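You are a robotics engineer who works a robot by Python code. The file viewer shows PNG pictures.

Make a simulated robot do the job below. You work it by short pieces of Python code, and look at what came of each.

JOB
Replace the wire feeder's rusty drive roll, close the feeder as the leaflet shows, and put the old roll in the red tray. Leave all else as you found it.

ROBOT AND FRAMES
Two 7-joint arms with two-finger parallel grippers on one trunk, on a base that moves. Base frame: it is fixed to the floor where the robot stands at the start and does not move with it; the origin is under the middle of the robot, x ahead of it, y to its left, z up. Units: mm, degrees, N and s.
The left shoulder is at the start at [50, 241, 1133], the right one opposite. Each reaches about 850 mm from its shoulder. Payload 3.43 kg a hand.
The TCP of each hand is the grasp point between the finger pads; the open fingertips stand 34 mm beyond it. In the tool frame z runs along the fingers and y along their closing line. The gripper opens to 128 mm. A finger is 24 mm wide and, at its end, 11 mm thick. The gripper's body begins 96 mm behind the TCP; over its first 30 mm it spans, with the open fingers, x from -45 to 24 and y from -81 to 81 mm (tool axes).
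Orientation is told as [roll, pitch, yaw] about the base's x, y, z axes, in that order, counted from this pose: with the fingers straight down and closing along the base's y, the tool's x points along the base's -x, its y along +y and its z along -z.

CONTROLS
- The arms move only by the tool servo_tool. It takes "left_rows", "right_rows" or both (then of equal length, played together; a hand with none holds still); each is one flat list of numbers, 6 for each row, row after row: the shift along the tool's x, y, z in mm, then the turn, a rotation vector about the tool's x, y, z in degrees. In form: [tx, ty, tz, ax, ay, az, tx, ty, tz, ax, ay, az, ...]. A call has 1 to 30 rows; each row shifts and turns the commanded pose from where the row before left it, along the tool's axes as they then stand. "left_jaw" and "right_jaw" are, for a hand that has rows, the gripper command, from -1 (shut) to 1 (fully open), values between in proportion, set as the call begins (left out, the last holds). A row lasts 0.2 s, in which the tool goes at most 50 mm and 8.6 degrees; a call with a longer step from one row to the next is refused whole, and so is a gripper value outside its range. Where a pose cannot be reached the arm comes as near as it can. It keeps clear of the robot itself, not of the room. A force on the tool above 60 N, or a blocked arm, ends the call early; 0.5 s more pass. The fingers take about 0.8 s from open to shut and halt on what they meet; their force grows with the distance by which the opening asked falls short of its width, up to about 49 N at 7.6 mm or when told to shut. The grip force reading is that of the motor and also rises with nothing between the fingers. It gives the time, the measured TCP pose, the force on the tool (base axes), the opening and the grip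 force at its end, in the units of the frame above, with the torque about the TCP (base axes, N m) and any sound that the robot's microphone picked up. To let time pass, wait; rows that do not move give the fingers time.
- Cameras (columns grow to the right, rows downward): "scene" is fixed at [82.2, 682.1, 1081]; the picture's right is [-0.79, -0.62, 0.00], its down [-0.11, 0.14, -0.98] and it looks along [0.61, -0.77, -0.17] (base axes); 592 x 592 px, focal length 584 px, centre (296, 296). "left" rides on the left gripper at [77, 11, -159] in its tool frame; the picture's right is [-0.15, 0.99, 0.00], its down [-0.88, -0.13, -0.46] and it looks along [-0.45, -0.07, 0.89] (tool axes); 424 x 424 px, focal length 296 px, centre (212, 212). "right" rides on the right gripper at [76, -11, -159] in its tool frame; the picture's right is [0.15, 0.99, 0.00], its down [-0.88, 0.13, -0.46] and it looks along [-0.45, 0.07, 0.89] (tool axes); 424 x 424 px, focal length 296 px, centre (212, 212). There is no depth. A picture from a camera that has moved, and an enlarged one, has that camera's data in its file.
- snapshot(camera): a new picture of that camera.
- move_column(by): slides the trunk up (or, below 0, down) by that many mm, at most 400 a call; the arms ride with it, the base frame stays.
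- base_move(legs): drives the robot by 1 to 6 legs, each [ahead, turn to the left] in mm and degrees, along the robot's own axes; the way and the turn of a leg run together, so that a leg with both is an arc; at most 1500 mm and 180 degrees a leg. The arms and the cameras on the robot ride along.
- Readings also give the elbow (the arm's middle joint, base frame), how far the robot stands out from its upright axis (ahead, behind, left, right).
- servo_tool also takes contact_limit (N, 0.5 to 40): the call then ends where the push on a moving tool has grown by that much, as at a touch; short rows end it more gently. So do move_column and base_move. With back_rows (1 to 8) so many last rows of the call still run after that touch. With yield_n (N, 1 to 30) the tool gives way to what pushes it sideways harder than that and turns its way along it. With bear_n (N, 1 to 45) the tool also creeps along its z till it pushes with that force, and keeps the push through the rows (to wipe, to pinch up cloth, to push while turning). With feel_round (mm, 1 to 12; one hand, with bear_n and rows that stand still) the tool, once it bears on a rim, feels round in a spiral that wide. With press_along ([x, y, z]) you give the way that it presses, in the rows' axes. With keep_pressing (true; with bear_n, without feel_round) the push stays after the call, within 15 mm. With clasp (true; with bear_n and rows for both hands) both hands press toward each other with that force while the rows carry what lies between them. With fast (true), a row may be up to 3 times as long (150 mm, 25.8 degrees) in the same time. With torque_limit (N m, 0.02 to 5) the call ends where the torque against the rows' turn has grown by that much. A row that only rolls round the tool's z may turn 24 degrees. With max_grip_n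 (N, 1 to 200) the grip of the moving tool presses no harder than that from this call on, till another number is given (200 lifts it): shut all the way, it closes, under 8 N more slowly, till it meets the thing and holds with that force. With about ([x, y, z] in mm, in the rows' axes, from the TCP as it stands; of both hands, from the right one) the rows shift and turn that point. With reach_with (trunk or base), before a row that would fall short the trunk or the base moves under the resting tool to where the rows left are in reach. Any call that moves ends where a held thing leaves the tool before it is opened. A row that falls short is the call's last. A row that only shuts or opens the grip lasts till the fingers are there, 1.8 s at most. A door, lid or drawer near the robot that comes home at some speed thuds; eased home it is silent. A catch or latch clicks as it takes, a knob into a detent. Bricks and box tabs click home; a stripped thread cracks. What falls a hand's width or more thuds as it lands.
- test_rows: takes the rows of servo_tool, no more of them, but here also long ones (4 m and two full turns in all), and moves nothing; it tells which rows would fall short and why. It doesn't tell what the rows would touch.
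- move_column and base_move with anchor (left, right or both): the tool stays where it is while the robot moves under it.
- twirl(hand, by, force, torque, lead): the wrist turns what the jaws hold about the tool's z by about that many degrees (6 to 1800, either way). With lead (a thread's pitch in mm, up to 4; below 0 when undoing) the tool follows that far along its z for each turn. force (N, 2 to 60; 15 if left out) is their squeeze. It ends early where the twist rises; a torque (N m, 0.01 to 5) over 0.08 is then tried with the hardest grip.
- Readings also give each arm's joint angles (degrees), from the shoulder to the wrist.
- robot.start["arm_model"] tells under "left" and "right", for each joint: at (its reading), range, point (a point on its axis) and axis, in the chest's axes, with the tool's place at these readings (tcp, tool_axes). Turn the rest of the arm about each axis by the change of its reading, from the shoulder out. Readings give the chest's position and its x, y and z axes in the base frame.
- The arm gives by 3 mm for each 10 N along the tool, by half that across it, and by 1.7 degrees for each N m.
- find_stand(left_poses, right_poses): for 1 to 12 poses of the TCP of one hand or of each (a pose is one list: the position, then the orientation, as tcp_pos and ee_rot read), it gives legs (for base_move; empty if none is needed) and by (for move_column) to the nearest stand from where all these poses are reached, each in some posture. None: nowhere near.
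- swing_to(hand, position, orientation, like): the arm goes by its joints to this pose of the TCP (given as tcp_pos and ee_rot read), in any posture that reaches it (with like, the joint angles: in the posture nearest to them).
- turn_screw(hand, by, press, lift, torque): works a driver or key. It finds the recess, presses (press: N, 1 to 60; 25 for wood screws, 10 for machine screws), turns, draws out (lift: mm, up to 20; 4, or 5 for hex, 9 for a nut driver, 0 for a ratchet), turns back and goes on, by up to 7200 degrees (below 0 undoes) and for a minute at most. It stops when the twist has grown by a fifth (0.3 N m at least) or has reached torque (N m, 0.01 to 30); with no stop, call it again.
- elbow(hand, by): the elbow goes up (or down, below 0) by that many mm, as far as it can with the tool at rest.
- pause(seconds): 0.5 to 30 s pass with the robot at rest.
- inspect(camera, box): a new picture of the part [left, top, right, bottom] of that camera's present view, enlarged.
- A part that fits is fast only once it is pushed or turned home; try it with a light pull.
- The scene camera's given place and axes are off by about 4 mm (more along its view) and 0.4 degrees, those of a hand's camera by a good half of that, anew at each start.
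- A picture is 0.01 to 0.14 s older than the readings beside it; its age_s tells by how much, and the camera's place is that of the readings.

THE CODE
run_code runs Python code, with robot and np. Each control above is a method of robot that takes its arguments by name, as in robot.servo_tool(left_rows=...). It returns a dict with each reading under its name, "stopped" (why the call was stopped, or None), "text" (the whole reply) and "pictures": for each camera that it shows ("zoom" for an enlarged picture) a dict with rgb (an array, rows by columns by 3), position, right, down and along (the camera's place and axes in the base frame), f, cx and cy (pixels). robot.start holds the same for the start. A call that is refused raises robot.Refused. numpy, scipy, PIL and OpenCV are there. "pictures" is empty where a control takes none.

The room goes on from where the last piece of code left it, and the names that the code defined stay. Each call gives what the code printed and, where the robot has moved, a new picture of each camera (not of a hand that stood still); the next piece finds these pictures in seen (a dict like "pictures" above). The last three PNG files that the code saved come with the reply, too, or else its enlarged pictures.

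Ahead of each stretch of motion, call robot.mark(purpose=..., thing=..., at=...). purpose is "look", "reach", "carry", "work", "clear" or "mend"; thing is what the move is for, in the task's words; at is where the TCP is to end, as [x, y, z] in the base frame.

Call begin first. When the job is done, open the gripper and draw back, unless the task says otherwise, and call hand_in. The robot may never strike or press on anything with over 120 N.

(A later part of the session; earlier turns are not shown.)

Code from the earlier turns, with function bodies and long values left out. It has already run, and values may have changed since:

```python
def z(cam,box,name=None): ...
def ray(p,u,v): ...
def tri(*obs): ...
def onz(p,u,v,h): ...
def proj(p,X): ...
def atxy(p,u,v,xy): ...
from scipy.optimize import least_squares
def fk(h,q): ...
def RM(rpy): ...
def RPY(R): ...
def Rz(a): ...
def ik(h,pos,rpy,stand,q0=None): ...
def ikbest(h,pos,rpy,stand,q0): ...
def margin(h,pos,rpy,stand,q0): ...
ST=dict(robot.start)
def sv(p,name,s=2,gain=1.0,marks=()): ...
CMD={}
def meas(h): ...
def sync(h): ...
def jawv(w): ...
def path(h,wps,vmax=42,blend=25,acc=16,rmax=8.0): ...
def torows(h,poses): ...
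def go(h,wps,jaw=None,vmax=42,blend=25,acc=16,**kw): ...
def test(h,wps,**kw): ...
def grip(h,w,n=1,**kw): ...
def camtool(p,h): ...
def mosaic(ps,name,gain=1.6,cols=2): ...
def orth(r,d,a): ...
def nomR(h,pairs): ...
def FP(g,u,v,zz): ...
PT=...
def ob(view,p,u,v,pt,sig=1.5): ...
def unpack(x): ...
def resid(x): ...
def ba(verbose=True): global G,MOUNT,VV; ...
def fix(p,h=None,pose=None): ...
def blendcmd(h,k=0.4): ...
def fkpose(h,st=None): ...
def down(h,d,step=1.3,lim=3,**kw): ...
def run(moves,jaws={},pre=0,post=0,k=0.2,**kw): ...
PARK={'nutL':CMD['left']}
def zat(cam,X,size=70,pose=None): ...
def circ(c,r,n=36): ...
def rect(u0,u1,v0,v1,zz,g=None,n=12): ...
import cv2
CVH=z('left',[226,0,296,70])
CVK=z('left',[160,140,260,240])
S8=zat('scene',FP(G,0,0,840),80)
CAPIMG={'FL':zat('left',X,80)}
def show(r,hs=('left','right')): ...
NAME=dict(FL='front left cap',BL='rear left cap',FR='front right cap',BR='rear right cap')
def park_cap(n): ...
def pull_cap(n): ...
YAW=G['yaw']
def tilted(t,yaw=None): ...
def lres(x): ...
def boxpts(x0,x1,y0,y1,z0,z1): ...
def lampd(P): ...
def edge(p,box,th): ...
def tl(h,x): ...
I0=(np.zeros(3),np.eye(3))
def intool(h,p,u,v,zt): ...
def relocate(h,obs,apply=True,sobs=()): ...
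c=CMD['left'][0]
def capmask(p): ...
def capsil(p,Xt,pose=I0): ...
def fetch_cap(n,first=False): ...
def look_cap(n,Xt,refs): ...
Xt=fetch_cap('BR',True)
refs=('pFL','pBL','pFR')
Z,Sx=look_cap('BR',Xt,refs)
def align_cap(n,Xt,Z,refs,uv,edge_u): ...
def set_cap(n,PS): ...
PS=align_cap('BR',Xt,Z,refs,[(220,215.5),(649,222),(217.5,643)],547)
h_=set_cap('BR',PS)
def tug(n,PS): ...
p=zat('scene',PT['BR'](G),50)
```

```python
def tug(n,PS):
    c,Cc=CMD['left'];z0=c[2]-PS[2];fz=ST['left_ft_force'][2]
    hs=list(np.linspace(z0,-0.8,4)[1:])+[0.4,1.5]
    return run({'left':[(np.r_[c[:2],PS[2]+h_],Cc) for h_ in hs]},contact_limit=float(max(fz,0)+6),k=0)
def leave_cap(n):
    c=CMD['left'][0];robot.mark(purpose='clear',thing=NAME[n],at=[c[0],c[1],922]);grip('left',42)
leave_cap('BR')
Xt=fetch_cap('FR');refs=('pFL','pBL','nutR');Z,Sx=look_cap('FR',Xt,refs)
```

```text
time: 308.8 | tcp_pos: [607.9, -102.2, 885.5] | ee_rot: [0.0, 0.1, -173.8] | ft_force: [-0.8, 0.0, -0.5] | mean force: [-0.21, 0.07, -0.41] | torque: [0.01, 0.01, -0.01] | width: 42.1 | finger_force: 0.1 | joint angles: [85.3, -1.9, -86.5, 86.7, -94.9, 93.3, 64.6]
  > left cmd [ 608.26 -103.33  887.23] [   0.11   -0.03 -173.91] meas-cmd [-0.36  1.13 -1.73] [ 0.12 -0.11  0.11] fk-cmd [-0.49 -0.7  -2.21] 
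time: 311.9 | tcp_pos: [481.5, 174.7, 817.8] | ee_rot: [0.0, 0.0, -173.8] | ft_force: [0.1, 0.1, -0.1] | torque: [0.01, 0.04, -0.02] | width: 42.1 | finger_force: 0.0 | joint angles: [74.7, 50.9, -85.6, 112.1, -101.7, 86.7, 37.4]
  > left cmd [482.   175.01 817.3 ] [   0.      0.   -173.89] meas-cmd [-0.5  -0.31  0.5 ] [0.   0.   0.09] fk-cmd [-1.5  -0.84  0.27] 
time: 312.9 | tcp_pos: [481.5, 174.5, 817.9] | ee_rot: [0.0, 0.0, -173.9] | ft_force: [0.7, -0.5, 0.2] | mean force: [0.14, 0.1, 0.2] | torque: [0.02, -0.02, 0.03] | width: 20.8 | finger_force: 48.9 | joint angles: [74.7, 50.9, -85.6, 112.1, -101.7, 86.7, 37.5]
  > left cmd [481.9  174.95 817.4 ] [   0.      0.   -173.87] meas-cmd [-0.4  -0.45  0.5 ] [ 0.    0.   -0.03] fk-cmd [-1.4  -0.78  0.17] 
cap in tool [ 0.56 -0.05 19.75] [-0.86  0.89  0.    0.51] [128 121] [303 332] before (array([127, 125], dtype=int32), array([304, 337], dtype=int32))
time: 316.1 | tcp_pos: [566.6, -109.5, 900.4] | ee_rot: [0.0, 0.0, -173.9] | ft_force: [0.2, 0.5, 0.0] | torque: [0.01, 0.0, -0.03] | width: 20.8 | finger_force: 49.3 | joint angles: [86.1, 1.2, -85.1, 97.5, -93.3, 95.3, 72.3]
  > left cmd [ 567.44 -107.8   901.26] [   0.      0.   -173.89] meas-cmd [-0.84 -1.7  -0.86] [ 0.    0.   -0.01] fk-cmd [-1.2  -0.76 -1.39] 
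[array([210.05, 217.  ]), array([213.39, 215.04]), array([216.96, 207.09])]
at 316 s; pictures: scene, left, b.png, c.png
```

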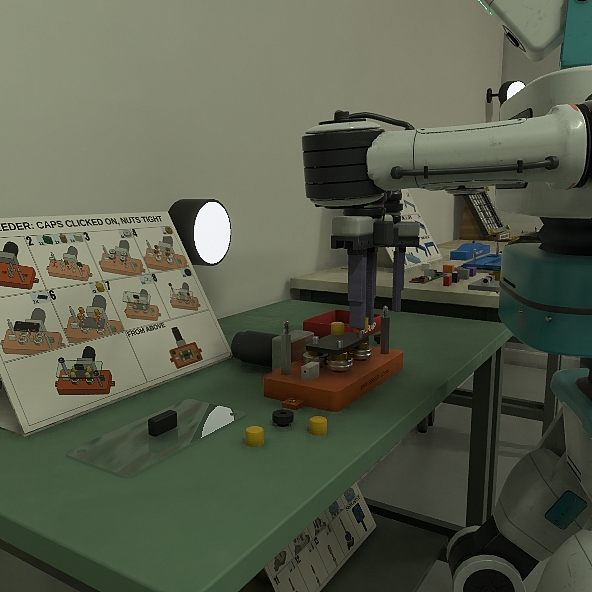

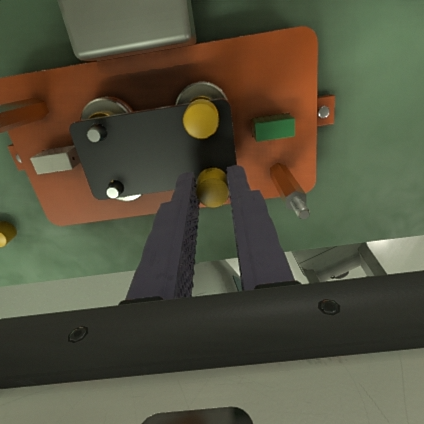

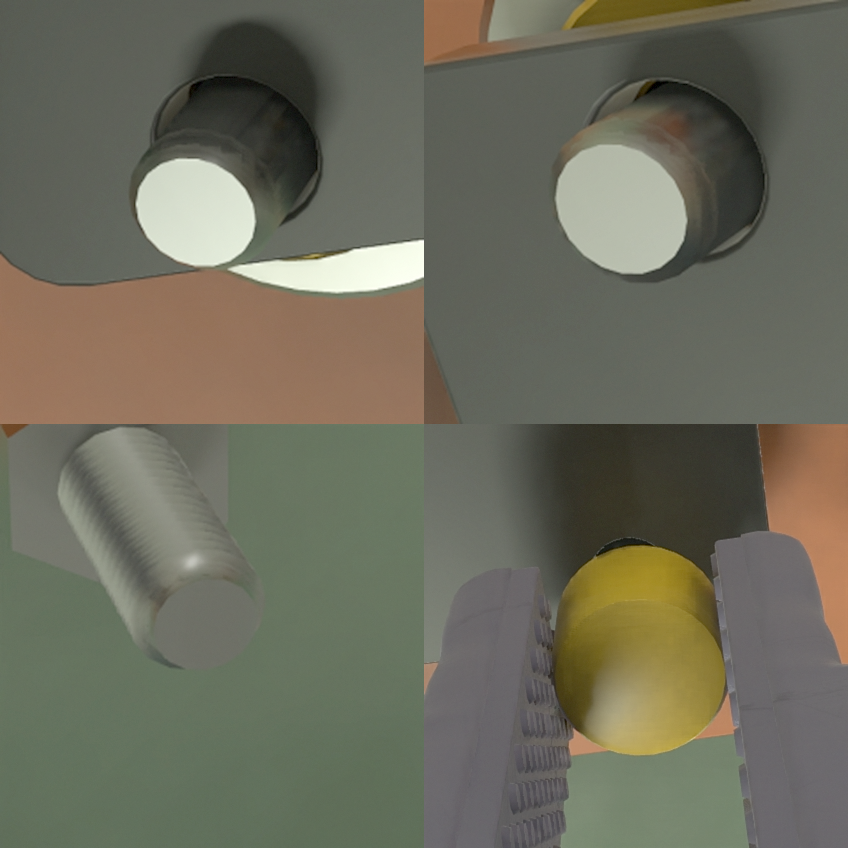

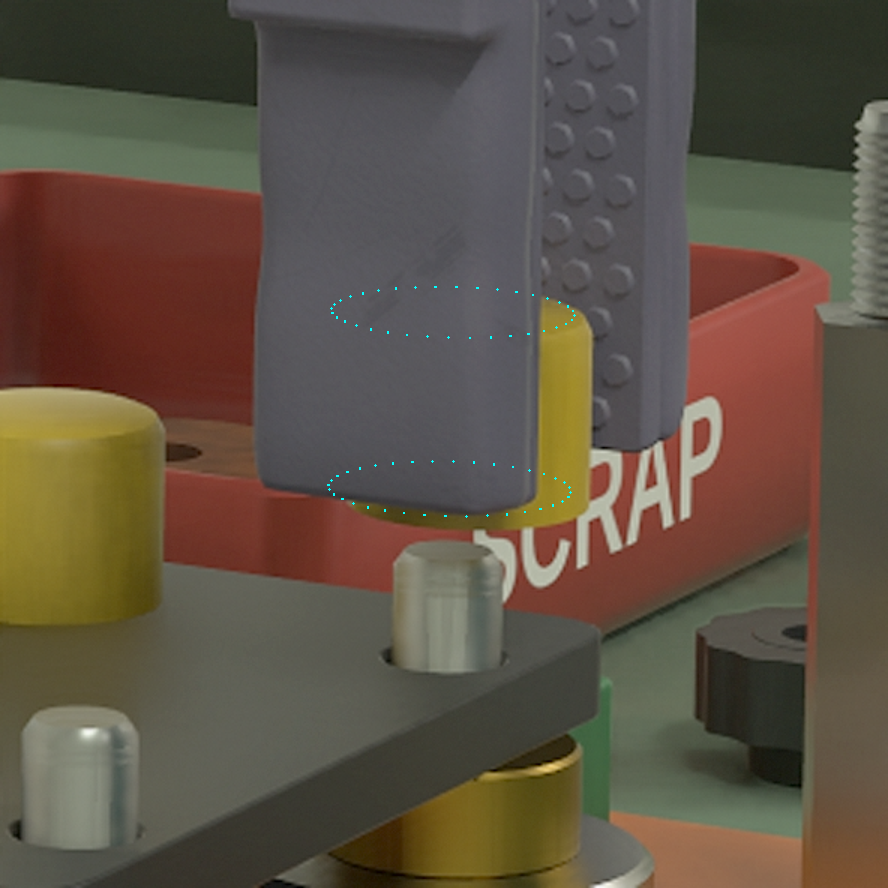

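```python
def set_cap(n,PS):
    c,Cc=CMD['left'];h0=c[2]-PS[2]
    hs=[h_ for h_ in [15.5,13.8,12.4] if h_<h0]+[11.1,9.8,8.5,7,5.4,3.9,2.6,1.4,0.2,-1,-2.2]
    r=run({'left':[(PS+[0,0,h_],Cc) for h_ in hs]},contact_limit=5)
    h_=CMD['left'][0][2]-PS[2];print('height',h_);assert h_<5
    robot.mark(purpose='work',thing=NAME[n],at=[float(x) for x in PS])
    r2=down('left',h_+11,step=2.0,lim=28)
    assert 'snap' in r['text']+r2['text']
    r=tug(n,PS);assert 'pop' not in r['text']
PS=align_cap('FR',Xt,Z,refs,[(195.5,212.5),(621,209),(204,622)],591)
set_cap('FR',PS)
assert ST['left_ft_force'][2]<-2.5
leave_cap('FR')
Xt=fetch_cap('BL');refs=('pFL','nutL','nutR');Z,Sx=look_cap('BL',Xt,refs)
```

```text
relocated [ 566.74 -108.99  901.01] [   0.02    0.01 -173.94] d [-0.54 -0.85 -0.08] res [ 0.1  -0.32 -0.03 -0.25 -0.07  0.55]
off [-0.7  -1.2  15.75] edge pred 585.969724680284 diff mm 0.4586158394389756
time: 319.5 | tcp_pos: [566.7, -107.1, 888.2] | ee_rot: [0.0, 0.0, -173.9] | ft_force: [-0.4, -1.2, -0.2] | torque: [0.02, 0.03, -0.03] | width: 20.8 | finger_force: 48.6 | joint angles: [85.0, 1.4, -86.3, 97.2, -94.5, 94.1, 71.8] | stopped in row 14 (left hand): the force on the tool changed by as much as was asked; the commanded pose now lies on the row's line, as far along as the tool got
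  > left cmd [ 567.44 -107.79  888.2 ] [   0.02    0.01 -173.94] meas-cmd [-0.74  0.69 -0.  ] [0.02 0.01 0.04] fk-cmd [ 0.64  0.46 -1.2 ] STOP
height 2.9418941491397845
time: 321.7 | tcp_pos: [567.4, -106.9, 886.2] | ee_rot: [0.1, 0.1, -173.9] | ft_force: [-2.9, 0.5, 2.0] | torque: [-0.03, -0.03, -0.03] | width: 20.8 | finger_force: 48.9 | joint angles: [84.9, 1.4, -86.4, 97.3, -94.6, 93.9, 71.7] | heard: snap | stopped in row 7 (left hand): the force on the tool changed by as much as was asked; the commanded pose now lies on the row's line, as far along as the tool got
  > left cmd [ 567.29 -107.65  886.2 ] [   0.01    0.   -173.93] meas-cmd [ 0.11  0.75 -0.  ] [-0.08 -0.1   0.03] fk-cmd [ 0.35 -0.51 -0.32] STOP
time: 322.8 | tcp_pos: [567.4, -106.9, 886.2] | ee_rot: [0.2, 0.0, -173.8] | ft_force: [-1.7, -0.5, -0.1] | torque: [-0.12, -0.03, 0.01] | width: 20.8 | finger_force: 49.4 | joint angles: [84.8, 1.5, -86.4, 97.3, -94.6, 93.9, 71.6]
  > left cmd [ 567.29 -107.65  886.76] [   0.01    0.   -173.93] meas-cmd [ 0.11  0.75 -0.56] [-0.19 -0.02  0.13] fk-cmd [ 0.25  0.13 -1.39] 
Traceback (most recent call last):
  File "code74", line 13, in <module>
    assert ST['left_ft_force'][2]<-2.5
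           ^^^^^^^^^^^^^^^^^^^^^^^^^^^
AssertionError
at 323 s; pictures: scene, left
```

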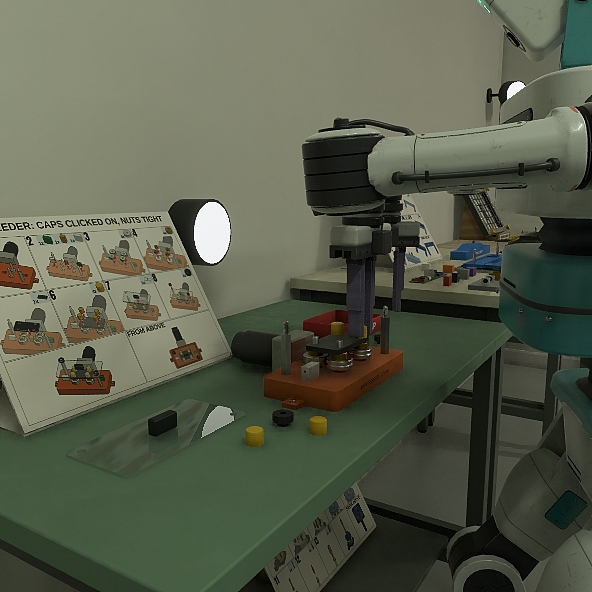

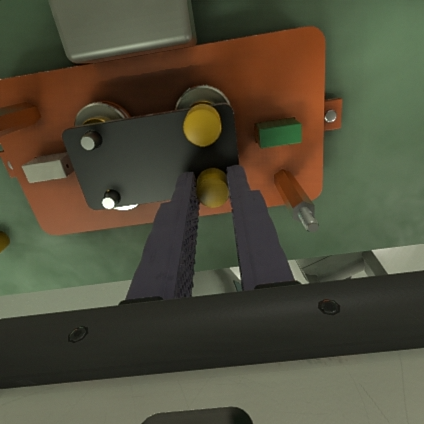

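```python
def tug(n,PS):
    c,Cc=CMD['left'];fz=ST['left_ft_force'][2];d=(fz+5)/2.1
    k_=max(2,int(np.ceil(d/3)))
    return run({'left':[(c+[0,0,d*(1-(1-(i+1)/k_)**1.5)],Cc) for i in range(k_)]},contact_limit=float(min(40,max(fz,0)+8)),k=0)
r=tug('FR',PS)
assert ST['left_ft_force'][2]<-2.5 and 'pop' not in r['text']
leave_cap('FR')
Xt=fetch_cap('BL');refs=('pFL','nutL','nutR');Z,Sx=look_cap('BL',Xt,refs)
```

```text
time: 323.4 | tcp_pos: [567.4, -106.8, 886.2] | ee_rot: [0.4, 0.0, -174.0] | ft_force: [-0.7, -2.3, -4.5] | torque: [-0.17, -0.03, -0.06] | width: 20.8 | finger_force: 49.3 | joint angles: [84.8, 1.7, -86.3, 97.4, -94.5, 93.7, 71.6]
  > left cmd [ 567.29 -107.65  889.09] [   0.01    0.   -173.93] meas-cmd [ 0.11  0.85 -2.89] [-0.38 -0.04 -0.07] fk-cmd [ 0.76 -0.04 -3.42] 
time: 324.6 | tcp_pos: [567.5, -106.6, 886.3] | ee_rot: [0.5, 0.0, -173.9] | ft_force: [0.1, 0.3, 1.4] | mean force: [-0.15, -0.59, -0.35] | torque: [0.0, -0.01, 0.0] | width: 41.7 | finger_force: 0.0 | joint angles: [84.7, 1.7, -86.3, 97.4, -94.6, 93.7, 71.5]
  > left cmd [ 567.29 -107.65  889.09] [   0.01    0.   -173.93] meas-cmd [ 0.21  1.05 -2.79] [-0.48 -0.05  0.03] fk-cmd [ 0.55  0.1  -3.75] 
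time: 327.7 | tcp_pos: [531.6, 190.6, 817.5] | ee_rot: [-0.2, 0.1, -174.0] | ft_force: [0.8, 0.5, -0.5] | torque: [0.02, 0.01, 0.02] | width: 41.7 | finger_force: 0.0 | joint angles: [76.5, 43.5, -85.6, 99.5, -100.7, 86.8, 32.1]
  > left cmd [532.16 190.22 817.3 ] [   0.      0.   -173.89] meas-cmd [-0.56  0.38  0.2 ] [ 0.21 -0.08 -0.11] fk-cmd [ 0.03 -0.85  0.45] 
time: 328.4 | tcp_pos: [531.5, 190.9, 817.3] | ee_rot: [-0.2, 0.1, -174.0] | ft_force: [0.3, -0.4, 0.2] | mean force: [-0.01, -0.19, -0.01] | torque: [-0.02, 0.0, 0.01] | width: 20.6 | finger_force: 49.3 | joint angles: [76.4, 43.5, -85.6, 99.5, -100.8, 86.8, 32.1]
  > left cmd [532.04 190.29 817.34] [  -0.04    0.02 -173.91] meas-cmd [-0.54  0.61 -0.04] [ 0.17 -0.06 -0.09] fk-cmd [-0.14 -0.83 -0.32] 
cap in tool [-0.52 -0.09 19.71] [-0.72  0.75  0.    0.43] [129 129] [304 340] before (array([130, 130], dtype=int32), array([304, 340], dtype=int32))
time: 331.4 | tcp_pos: [602.3, -32.8, 900.5] | ee_rot: [-0.2, 0.1, -174.0] | ft_force: [-0.9, -0.4, 0.0] | torque: [0.0, 0.0, 0.0] | width: 20.6 | finger_force: 49.2 | joint angles: [86.1, 8.9, -84.1, 91.8, -93.9, 95.5, 58.7]
  > left cmd [602.22 -31.72 901.22] [   0.      0.   -173.89] meas-cmd [ 0.08 -1.08 -0.72] [ 0.21 -0.08 -0.11] fk-cmd [ 0.89 -0.51 -0.52] 
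[array([215.87, 215.  ]), array([215.34, 215.89]), array([319.67, 216.97])]
at 331 s; pictures: scene, left, b.png, c.png
```

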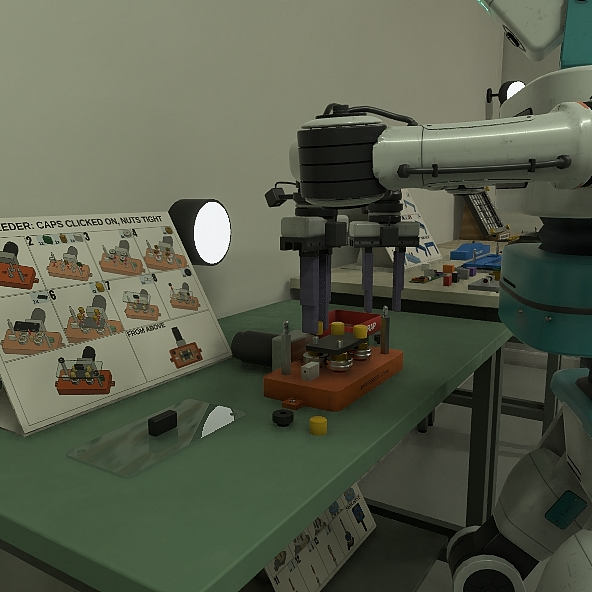

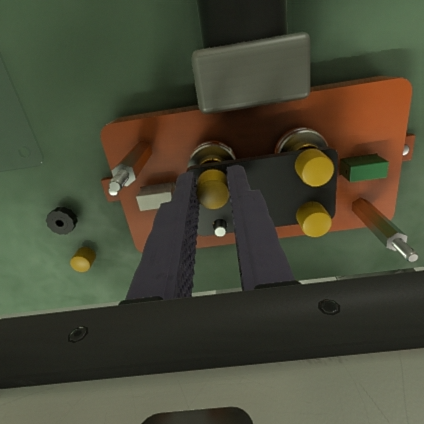

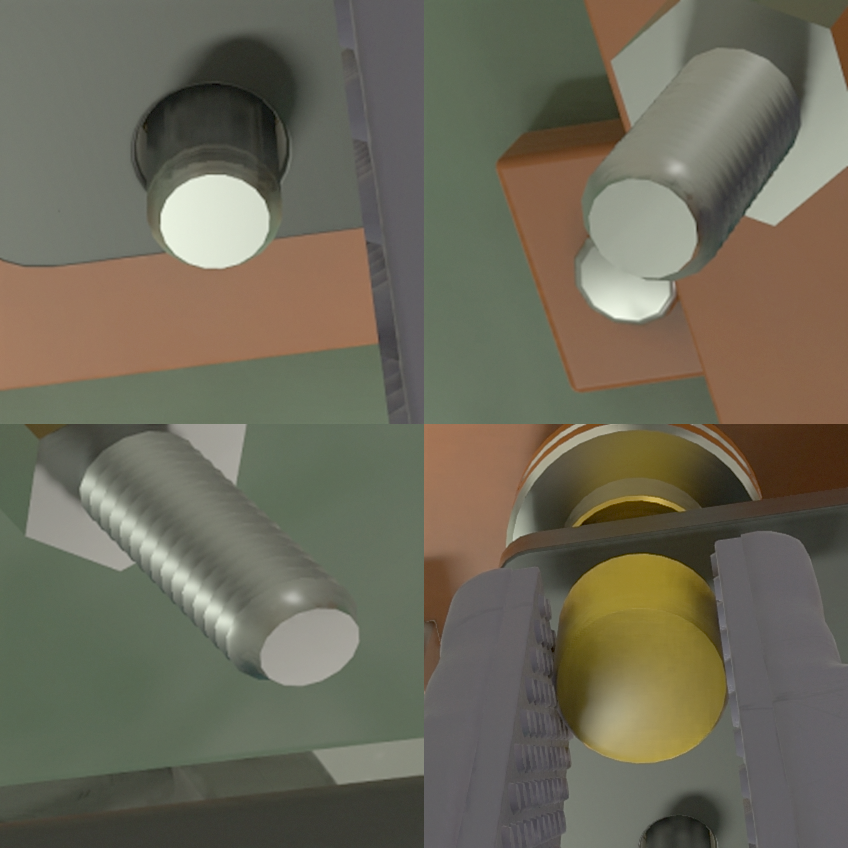

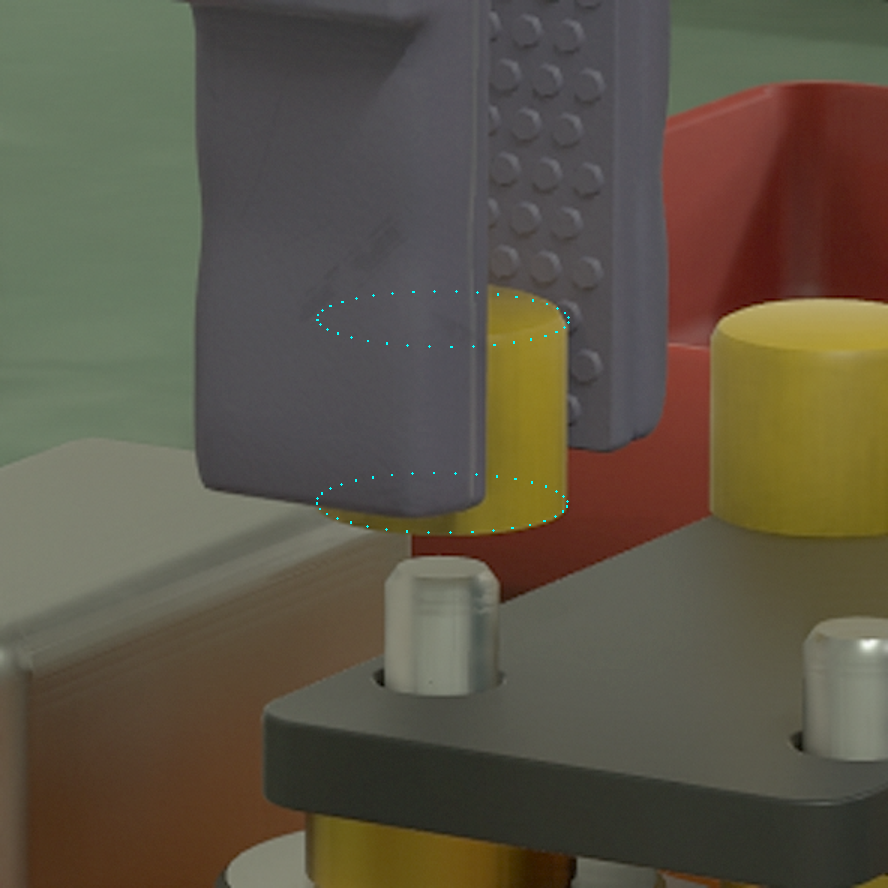

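```python
PS=align_cap('BL',Xt,Z,refs,[(214.5,221.5),(642.5,228),(309.5,647)],568)
set_cap('BL',PS)
assert ST['left_ft_force'][2]<-2.5
leave_cap('BL')
Xt=fetch_cap('FL');refs=('sL','nutL','nutR');Z,Sx=look_cap('FL',Xt,refs)
```

```text
relocated [603.16 -32.21 901.74] [  -0.15    0.07 -173.99] d [ 0.92 -0.27  0.67] res [-0.1   0.1  -0.13 -0.23  0.17  0.12]
off [ 0.96 -0.43 16.52] edge pred 562.4178968389457 diff mm 0.4884100104994101
time: 334.8 | tcp_pos: [602.0, -31.7, 888.2] | ee_rot: [-0.2, 0.1, -173.9] | ft_force: [0.7, 0.0, 0.7] | torque: [-0.01, 0.03, 0.05] | width: 20.6 | finger_force: 48.8 | joint angles: [84.9, 9.2, -85.1, 92.0, -95.1, 94.3, 58.6] | stopped in row 14 (left hand): the force on the tool changed by as much as was asked; the commanded pose now lies on the row's line, as far along as the tool got
  > left cmd [602.2  -31.78 888.2 ] [  -0.15    0.07 -173.99] meas-cmd [-0.2   0.08 -0.  ] [ 0.05 -0.02  0.09] fk-cmd [ 0.35  0.4  -0.84] STOP
height 2.9812283420549193
time: 336.5 | tcp_pos: [602.3, -32.6, 886.3] | ee_rot: [-0.3, 0.4, -174.0] | ft_force: [-1.4, 4.4, 28.0] | torque: [0.09, 0.11, 0.02] | width: 20.6 | finger_force: 48.5 | joint angles: [84.7, 9.1, -85.3, 91.9, -95.6, 94.1, 58.6] | heard: snap
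  > left cmd [602.16 -31.76 874.22] [  -0.16    0.08 -173.97] meas-cmd [ 0.14 -0.84 12.08] [ 0.17 -0.31 -0.03] fk-cmd [ 0.45  0.76 11.95] 
time: 338.0 | tcp_pos: [602.4, -32.5, 886.3] | ee_rot: [-0.1, 0.2, -174.0] | ft_force: [2.8, -3.0, -7.9] | torque: [0.0, -0.16, 0.03] | width: 20.6 | finger_force: 48.9 | joint angles: [84.8, 9.4, -85.2, 92.4, -95.3, 94.0, 58.8]
  > left cmd [602.16 -31.76 889.93] [  -0.16    0.08 -173.97] meas-cmd [ 0.24 -0.74 -3.63] [-0.05 -0.13 -0.03] fk-cmd [ 0.6   0.4  -3.92] 
time: 339.2 | tcp_pos: [602.4, -32.4, 886.5] | ee_rot: [-0.2, 0.2, -173.9] | ft_force: [0.2, -0.2, 0.1] | mean force: [0.27, -0.42, -0.42] | torque: [-0.03, -0.03, -0.02] | width: 41.8 | finger_force: 0.2 | joint angles: [84.8, 9.3, -85.2, 92.2, -95.4, 94.1, 58.7]
  > left cmd [602.16 -31.76 889.93] [  -0.16    0.08 -173.97] meas-cmd [ 0.24 -0.64 -3.43] [ 0.05 -0.12  0.07] fk-cmd [ 1.27  0.61 -3.36] 
time: 341.7 | tcp_pos: [488.4, 115.6, 816.6] | ee_rot: [0.0, 0.0, -173.7] | ft_force: [0.6, -0.4, 0.2] | torque: [-0.02, 0.04, -0.01] | width: 41.8 | finger_force: 0.1 | joint angles: [74.9, 43.4, -87.1, 115.4, -103.1, 87.9, 48.6]
  > left cmd [488.18 115.18 817.3 ] [   0.      0.   -173.89] meas-cmd [ 0.22  0.42 -0.7 ] [0.   0.   0.19] fk-cmd [ 1.25 -0.48 -0.93] 
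time: 342.7 | tcp_pos: [488.3, 115.5, 816.5] | ee_rot: [0.0, 0.0, -173.7] | ft_force: [-0.5, 0.0, 0.0] | mean force: [0.32, 0.16, -0.24] | torque: [0.01, 0.04, 0.02] | width: 20.9 | finger_force: 49.5 | joint angles: [74.9, 43.5, -87.1, 115.5, -103.2, 87.9, 48.6]
  > left cmd [488.22 115.26 817.16] [   0.      0.   -173.85] meas-cmd [ 0.08  0.24 -0.66] [0.   0.   0.15] fk-cmd [ 0.99 -0.15 -0.71] 
cap in tool [ 0.71 -0.34 19.51] [-0.02  0.02  0.    0.01] [123 120] [303 333] before (array([124, 121], dtype=int32), array([303, 334], dtype=int32))
time: 345.3 | tcp_pos: [560.9, -34.1, 900.9] | ee_rot: [0.0, 0.1, -173.7] | ft_force: [0.2, -0.9, -0.4] | torque: [-0.01, -0.03, -0.01] | width: 20.9 | finger_force: 48.7 | joint angles: [85.1, 13.3, -83.6, 102.9, -93.6, 96.2, 65.8]
  > left cmd [559.66 -36.53 901.01] [   0.      0.   -173.89] meas-cmd [ 1.24  2.43 -0.11] [ 0.01 -0.1   0.19] fk-cmd [ 1.72  1.2  -0.4 ] 
[array([209.74, 213.35]), array([213.57, 209.77]), array([446.86, 209.51])]
at 345 s; pictures: scene, left, b.png, c.png
```

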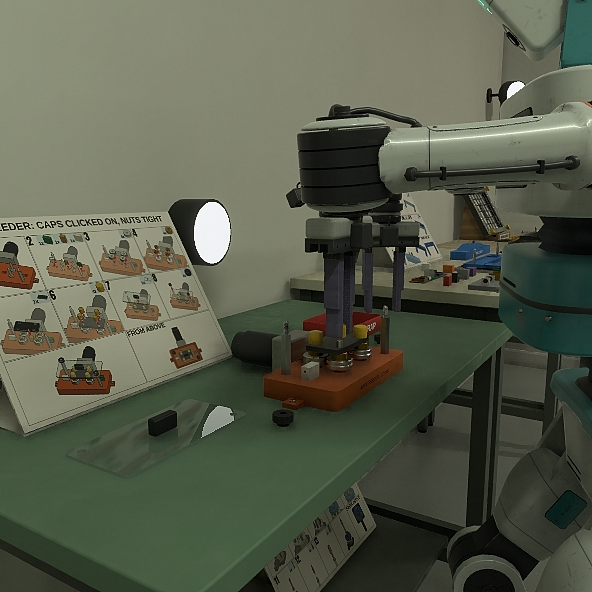

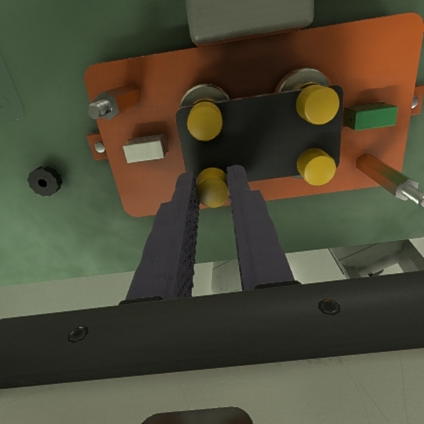

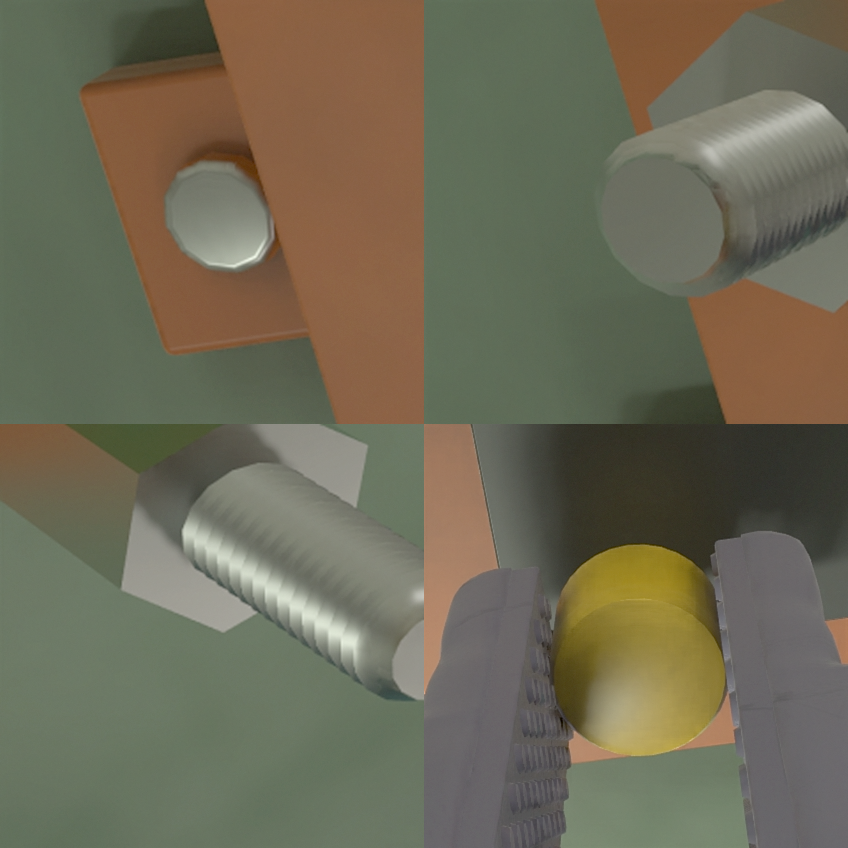

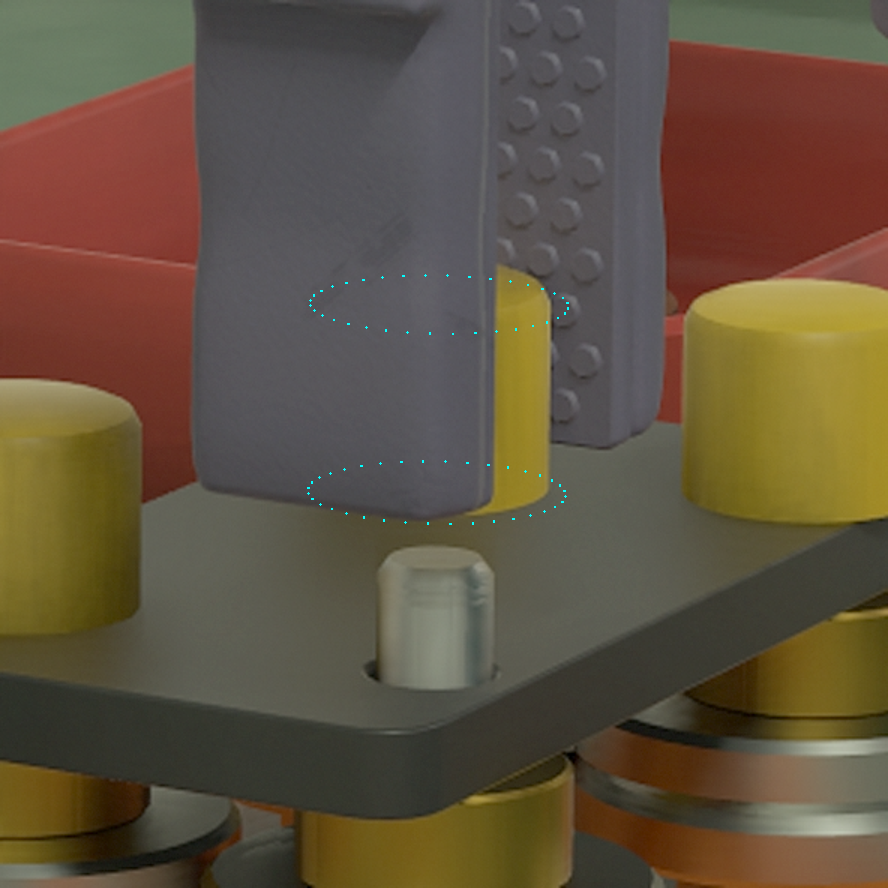

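```python
PS=align_cap('FL',Xt,Z,refs,[(218,215),(663,219),None],550)
set_cap('FL',PS)
assert ST['left_ft_force'][2]<-2.5
leave_cap('FL')
c=CMD['left'][0];s_=PARK['cover'][0]
robot.mark(purpose='reach',thing='cover',at=[s_[0],s_[1],822])
r=go('left',[([c[0],c[1],948],),([585,80,948],YAW-140),([s_[0],s_[1]+1,900],YAW-90),([s_[0],s_[1]+1,848],)],blend=22,acc=12)
S10=zat('scene',FP(G,0,0,840),80);mosaic([S8,S10],'b',1.4)
p=z('left',[160,120,260,220]);p=fix(p,'left',CMD['left']);gk=dict(cx=s_[0],cy=s_[1]+1,yaw=YAW);sv(p,'a',1.5,1.5,[rect(-20,20,-7,7,805,gk)])
```

```text
relocated [560.53 -35.19 901.3 ] [   0.04    0.04 -173.7 ] d [0.62 0.85 0.31] res [ 1.19  0.78 -0.64 -0.43]
off [ 0.88  1.32 16.29] edge pred 549.882133753832 diff mm 0.010050637428747684
time: 348.8 | tcp_pos: [559.1, -37.4, 886.1] | ee_rot: [-0.1, 0.4, -173.5] | ft_force: [2.4, 2.2, 1.1] | torque: [0.01, -0.11, -0.04] | width: 20.9 | finger_force: 49.4 | joint angles: [83.8, 13.4, -85.0, 103.7, -95.5, 94.9, 66.4] | stopped in row 14 (left hand): the force on the tool changed by as much as was asked; the commanded pose now lies on the row's line, as far along as the tool got
  > left cmd [559.65 -36.52 886.1 ] [   0.04    0.04 -173.7 ] meas-cmd [-0.55 -0.88 -0.  ] [ 0.18 -0.34  0.2 ] fk-cmd [-0.47 -0.48 -0.48] STOP
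height 1.0913370919780618
time: 350.4 | tcp_pos: [559.0, -36.3, 883.9] | ee_rot: [0.0, 0.4, -173.4] | ft_force: [-1.1, 3.2, 24.5] | torque: [0.08, 0.07, 0.03] | width: 20.9 | finger_force: 49.1 | joint angles: [83.5, 13.4, -85.1, 103.2, -95.7, 94.7, 66.0] | heard: snap
  > left cmd [559.65 -36.52 874.01] [   0.04    0.04 -173.7 ] meas-cmd [-0.65  0.22  9.89] [ 0.08 -0.35  0.3 ] fk-cmd [-0.68  0.62 10.15] 
time: 351.7 | tcp_pos: [559.0, -36.3, 883.9] | ee_rot: [0.0, 0.2, -173.4] | ft_force: [4.3, 2.3, -6.7] | torque: [0.04, -0.16, 0.02] | width: 20.9 | finger_force: 48.4 | joint angles: [83.7, 13.4, -85.0, 103.5, -95.5, 94.8, 66.3]
  > left cmd [559.65 -36.52 888.06] [   0.04    0.04 -173.7 ] meas-cmd [-0.65  0.22 -4.16] [ 0.06 -0.16  0.3 ] fk-cmd [-0.13  0.05 -3.87] 
time: 353.1 | tcp_pos: [559.3, -36.6, 884.3] | ee_rot: [0.1, 0.2, -173.4] | ft_force: [0.9, 0.1, -0.1] | mean force: [0.81, 0.69, -0.14] | torque: [-0.04, -0.01, -0.04] | width: 41.8 | finger_force: 0.0 | joint angles: [83.6, 13.4, -85.0, 103.5, -95.5, 94.8, 66.3]
  > left cmd [559.65 -36.52 888.06] [   0.04    0.04 -173.7 ] meas-cmd [-0.35 -0.08 -3.76] [-0.04 -0.17  0.3 ] fk-cmd [-0.61 -0.42 -3.5 ] 
time: 356.9 | tcp_pos: [638.8, 240.1, 846.6] | ee_rot: [0.0, -0.1, -84.1] | ft_force: [-0.4, -0.7, -0.2] | torque: [0.0, 0.07, 0.0] | width: 41.8 | finger_force: 0.1 | joint angles: [81.3, 26.1, -82.7, 63.6, -98.5, 89.6, 103.1]
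  > left cmd [640.1  240.61 848.  ] [  0.     0.   -83.89] meas-cmd [-1.3  -0.51 -1.4 ] [-0.1  -0.01 -0.21] fk-cmd [-0.4  -0.32 -0.57]
at 357 s; pictures: scene, left, b.png, a.png
```

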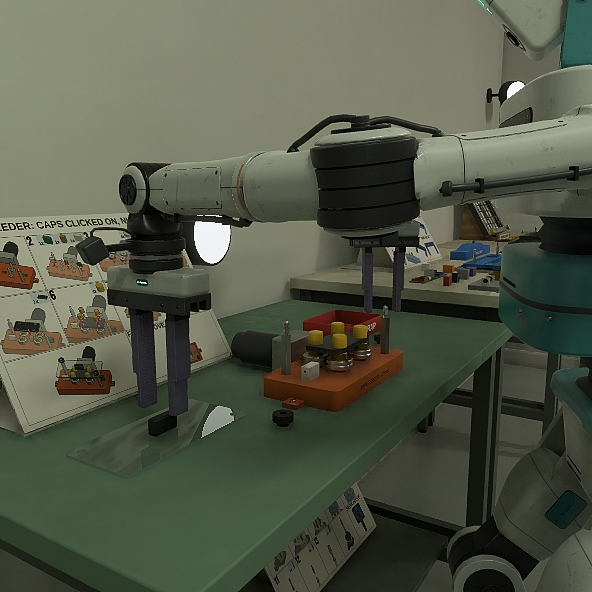

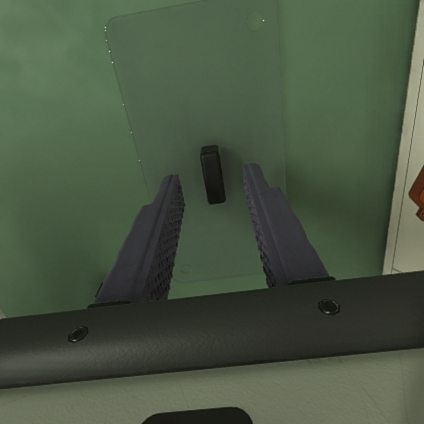

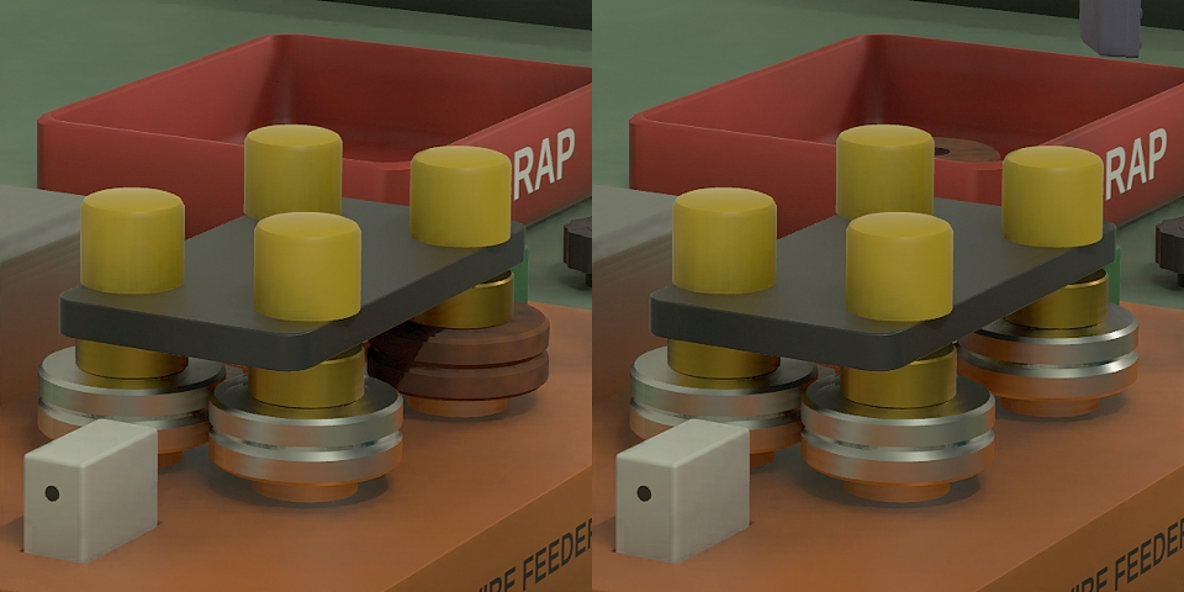

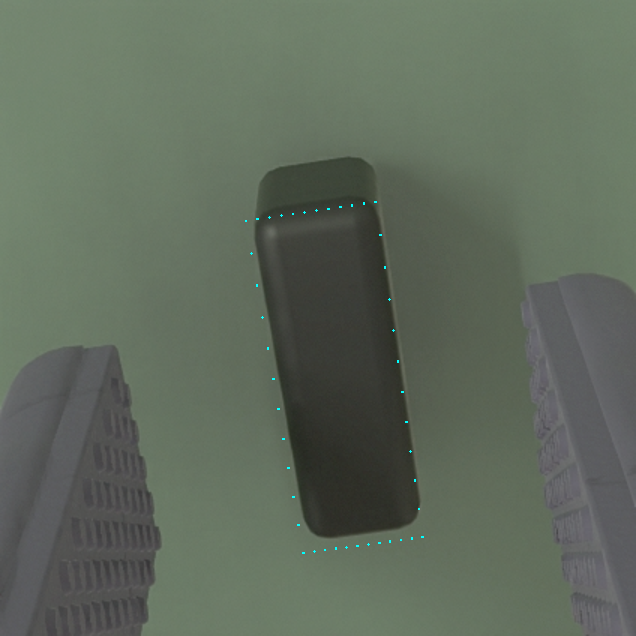

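```python
c=CMD['left'][0]
r=go('left',[([640.6,241.2,822.3],YAW-90)],vmax=18,acc=8)
r=grip('left',0,max_grip_n=40)
CVH2=z('left',[226,0,296,70]);CVK2=z('left',[160,140,260,240]);mosaic([CVH,CVH2,CVK,CVK2],'a')
c=CMD['left'][0];K=FP(G,0,0,914)
robot.mark(purpose='carry',thing='cover',at=[float(x) for x in K])
r=go('left',[([c[0],c[1],962],),([K[0],K[1],968],YAW-90),([K[0],K[1],939],)],blend=24,acc=10)
refs=('nutL','FL','BL');Z=[zat('left',PT[n_](G),60) for n_ in refs];mosaic(Z+[z('left',[226,0,296,70])],'b');print([proj(p_,PT[n_](G)) for p_,n_ in zip(Z,refs)])
SS=[zat('scene',PT[n_](G)+[0,0,5],36) for n_ in ('nutL','nutR')];mosaic(SS,'c',1.5)
```

```text
time: 358.2 | tcp_pos: [639.6, 240.7, 821.6] | ee_rot: [-0.1, -0.1, -84.1] | ft_force: [0.0, 0.3, 0.6] | torque: [0.0, -0.03, -0.05] | width: 41.8 | finger_force: 0.1 | joint angles: [79.1, 25.6, -83.4, 62.3, -99.5, 87.1, 102.4]
  > left cmd [640.6 241.2 822.3] [  0.     0.   -83.89] meas-cmd [-1.  -0.5 -0.7] [-0.11  0.09 -0.21] fk-cmd [-0.85 -0.3   0.21] 
time: 359.7 | tcp_pos: [639.5, 240.7, 821.6] | ee_rot: [-0.1, -0.1, -83.6] | ft_force: [0.0, 0.4, -0.2] | mean force: [-0.13, 0.06, 0.12] | torque: [-0.04, 0.09, -0.01] | width: 13.0 | finger_force: 39.3 | joint angles: [79.1, 25.6, -83.4, 62.3, -99.5, 87.1, 102.9]
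  > left cmd [640.4  241.1  822.16] [ -0.02  -0.02 -83.93] meas-cmd [-0.9  -0.4  -0.56] [-0.09  0.07  0.33] fk-cmd [-0.65 -0.2   0.35] 
time: 363.4 | tcp_pos: [583.6, -68.9, 938.2] | ee_rot: [-0.1, -0.1, -83.6] | ft_force: [-0.4, 0.1, -1.6] | torque: [-0.03, 0.01, 0.02] | width: 13.0 | finger_force: 39.1 | joint angles: [91.9, 5.6, -83.8, 94.7, -87.5, 96.2, 155.9]
  > left cmd [584.85 -69.69 939.  ] [  0.     0.   -83.89] meas-cmd [-1.25  0.79 -0.8 ] [-0.11  0.09  0.29] fk-cmd [-0.3   0.18  0.  ] 
[array([213.27, 139.04]), array([209.91, 215.13]), array([210.54, 212.56])]
at 363 s; pictures: scene, left, a.png, b.png, c.png
```

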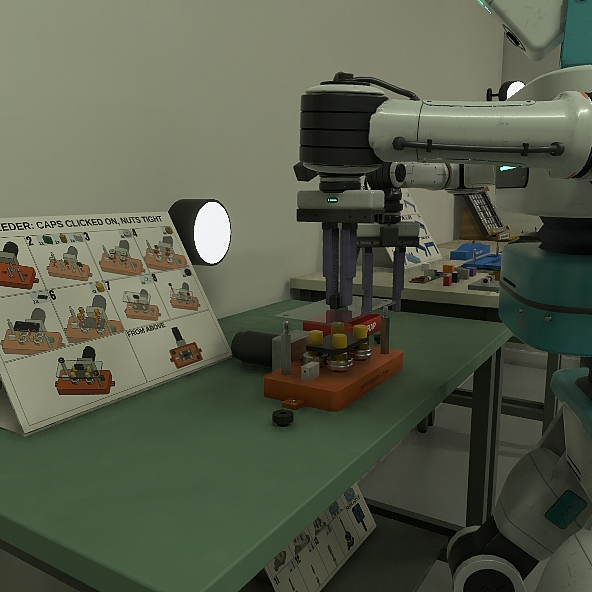

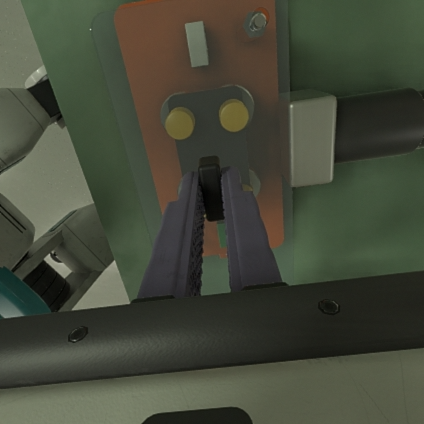

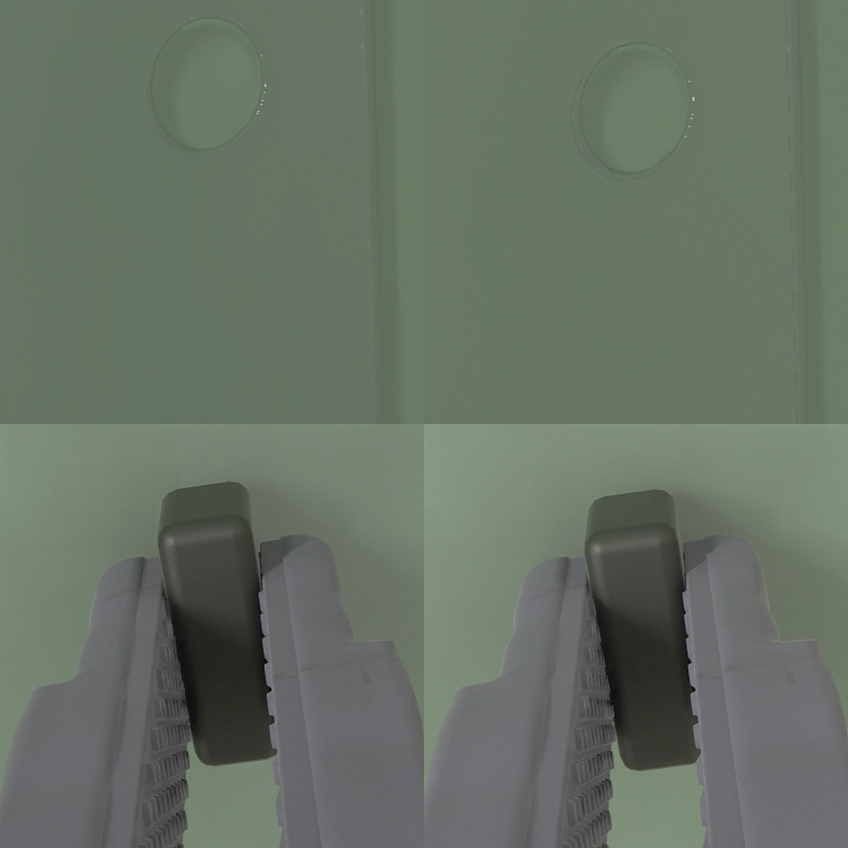

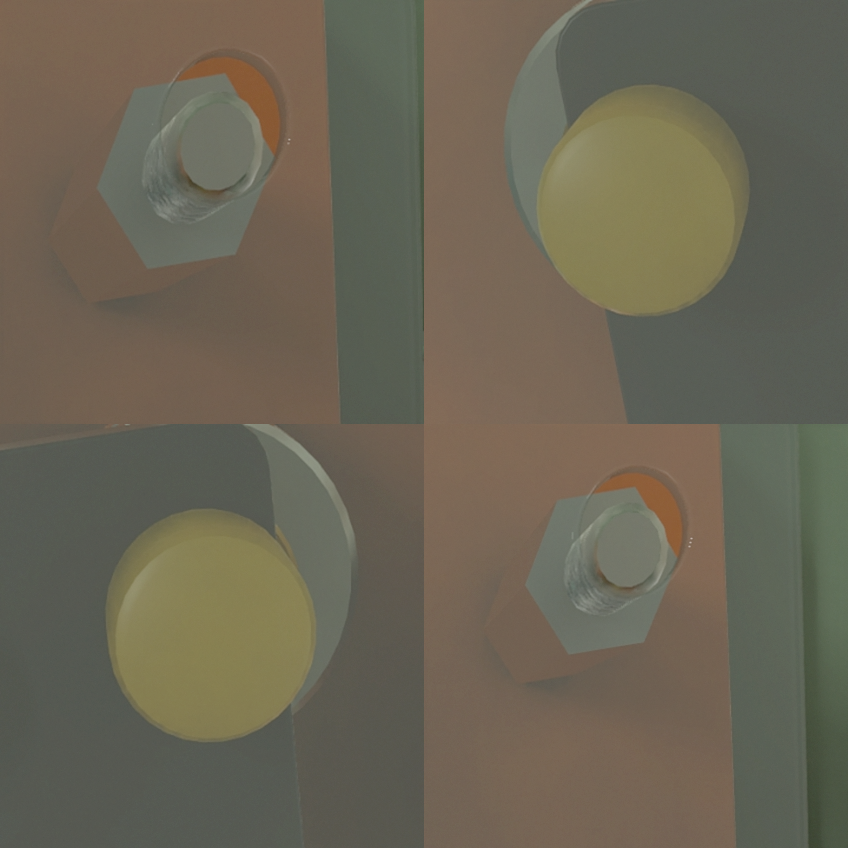

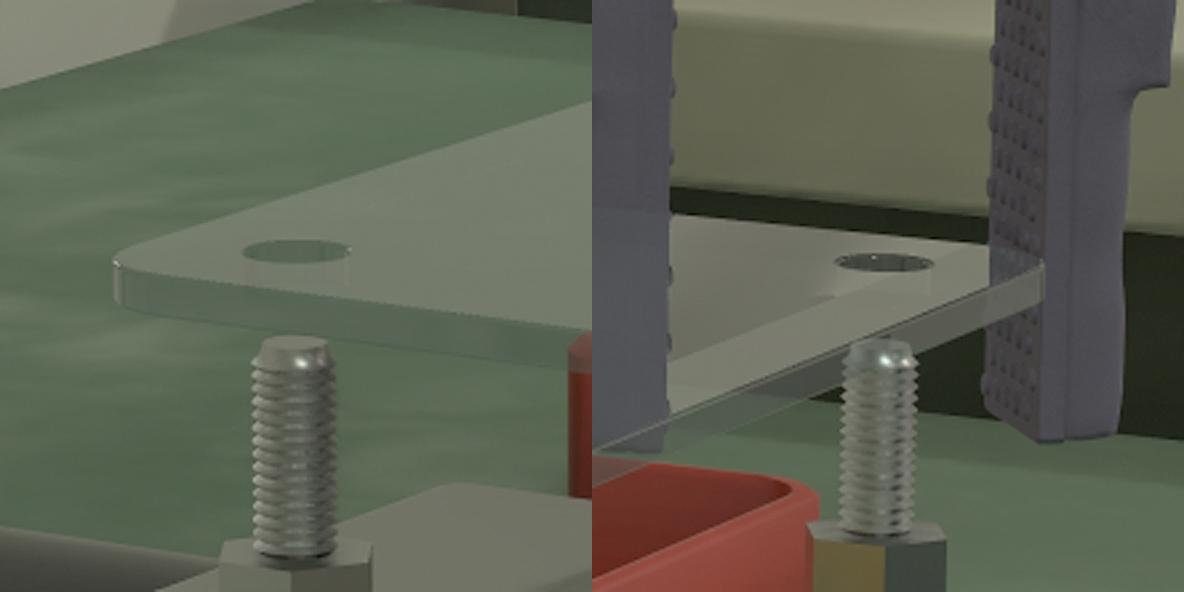

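```python
Pz=relocate('left',[(Z[0],218,147,PT['nutL'](G)),(Z[1],637-424,214,PT['FL'](G)),(Z[2],214,637-424,PT['BL'](G))],False)
Zf=fix(Z[0],'left',Pz)
hL,e=tri((Zf,225,123),(SS[0],297,251));sL_,e2_=tri((Zf,218,147),(SS[0],295,341));print(hL,e,sL_,e2_,hL-sL_)
d=hL-sL_;assert np.linalg.norm(d[:2])<2.5
CMD['left']=Pz;h0=hL[2]-877.5;PS=Pz[0]-[d[0],d[1],h0];print(PS,h0)
hs=[22.5,20.8,19.4,18.1,16.8,15.3,13,10,7,4.5,2.8,1.5,0.3,-.9,-2.1,-3.3,-4.5]
r=run({'left':[(PS+[0,0,h_],Pz[1]) for h_ in hs]},contact_limit=4)
print(CMD['left'][0]-PS)
SS2=[zat('scene',PT[n_](G)-[0,0,8],36) for n_ in ('nutL','nutR')];mosaic(SS2,'c',1.5)
```

```text
relocated [584.45 -69.18 939.81] [ -0.08  -0.09 -83.64] d [-0.15  0.35  0.97] res [-0.02 -0.8   0.59  0.55 -0.47  0.61]
[614.03  26.59 901.01] [0.01, 0.01] [614.82  25.9  892.23] [0.07, 0.07] [-0.78  0.7   8.77]
[585.23 -69.88 916.3 ] 23.5055511648834
time: 367.4 | tcp_pos: [586.0, -71.3, 914.5] | ee_rot: [0.0, -0.1, -83.8] | ft_force: [0.5, 0.6, 0.7] | torque: [0.01, -0.07, -0.08] | width: 13.0 | finger_force: 38.9 | joint angles: [89.7, 5.4, -85.9, 94.7, -89.9, 94.0, 155.7] | stopped in row 17 (left hand): the force on the tool changed by as much as was asked; the commanded pose now lies on the row's line, as far along as the tool got
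  > left cmd [585.23 -69.88 914.5 ] [ -0.08  -0.09 -83.64] meas-cmd [ 0.77 -1.42 -0.  ] [-0.   -0.08 -0.16] fk-cmd [ 1.02 -1.43  0.  ] STOP
[ 0.15 -0.28 -1.8 ]
at 367 s; pictures: scene, left, c.png
```

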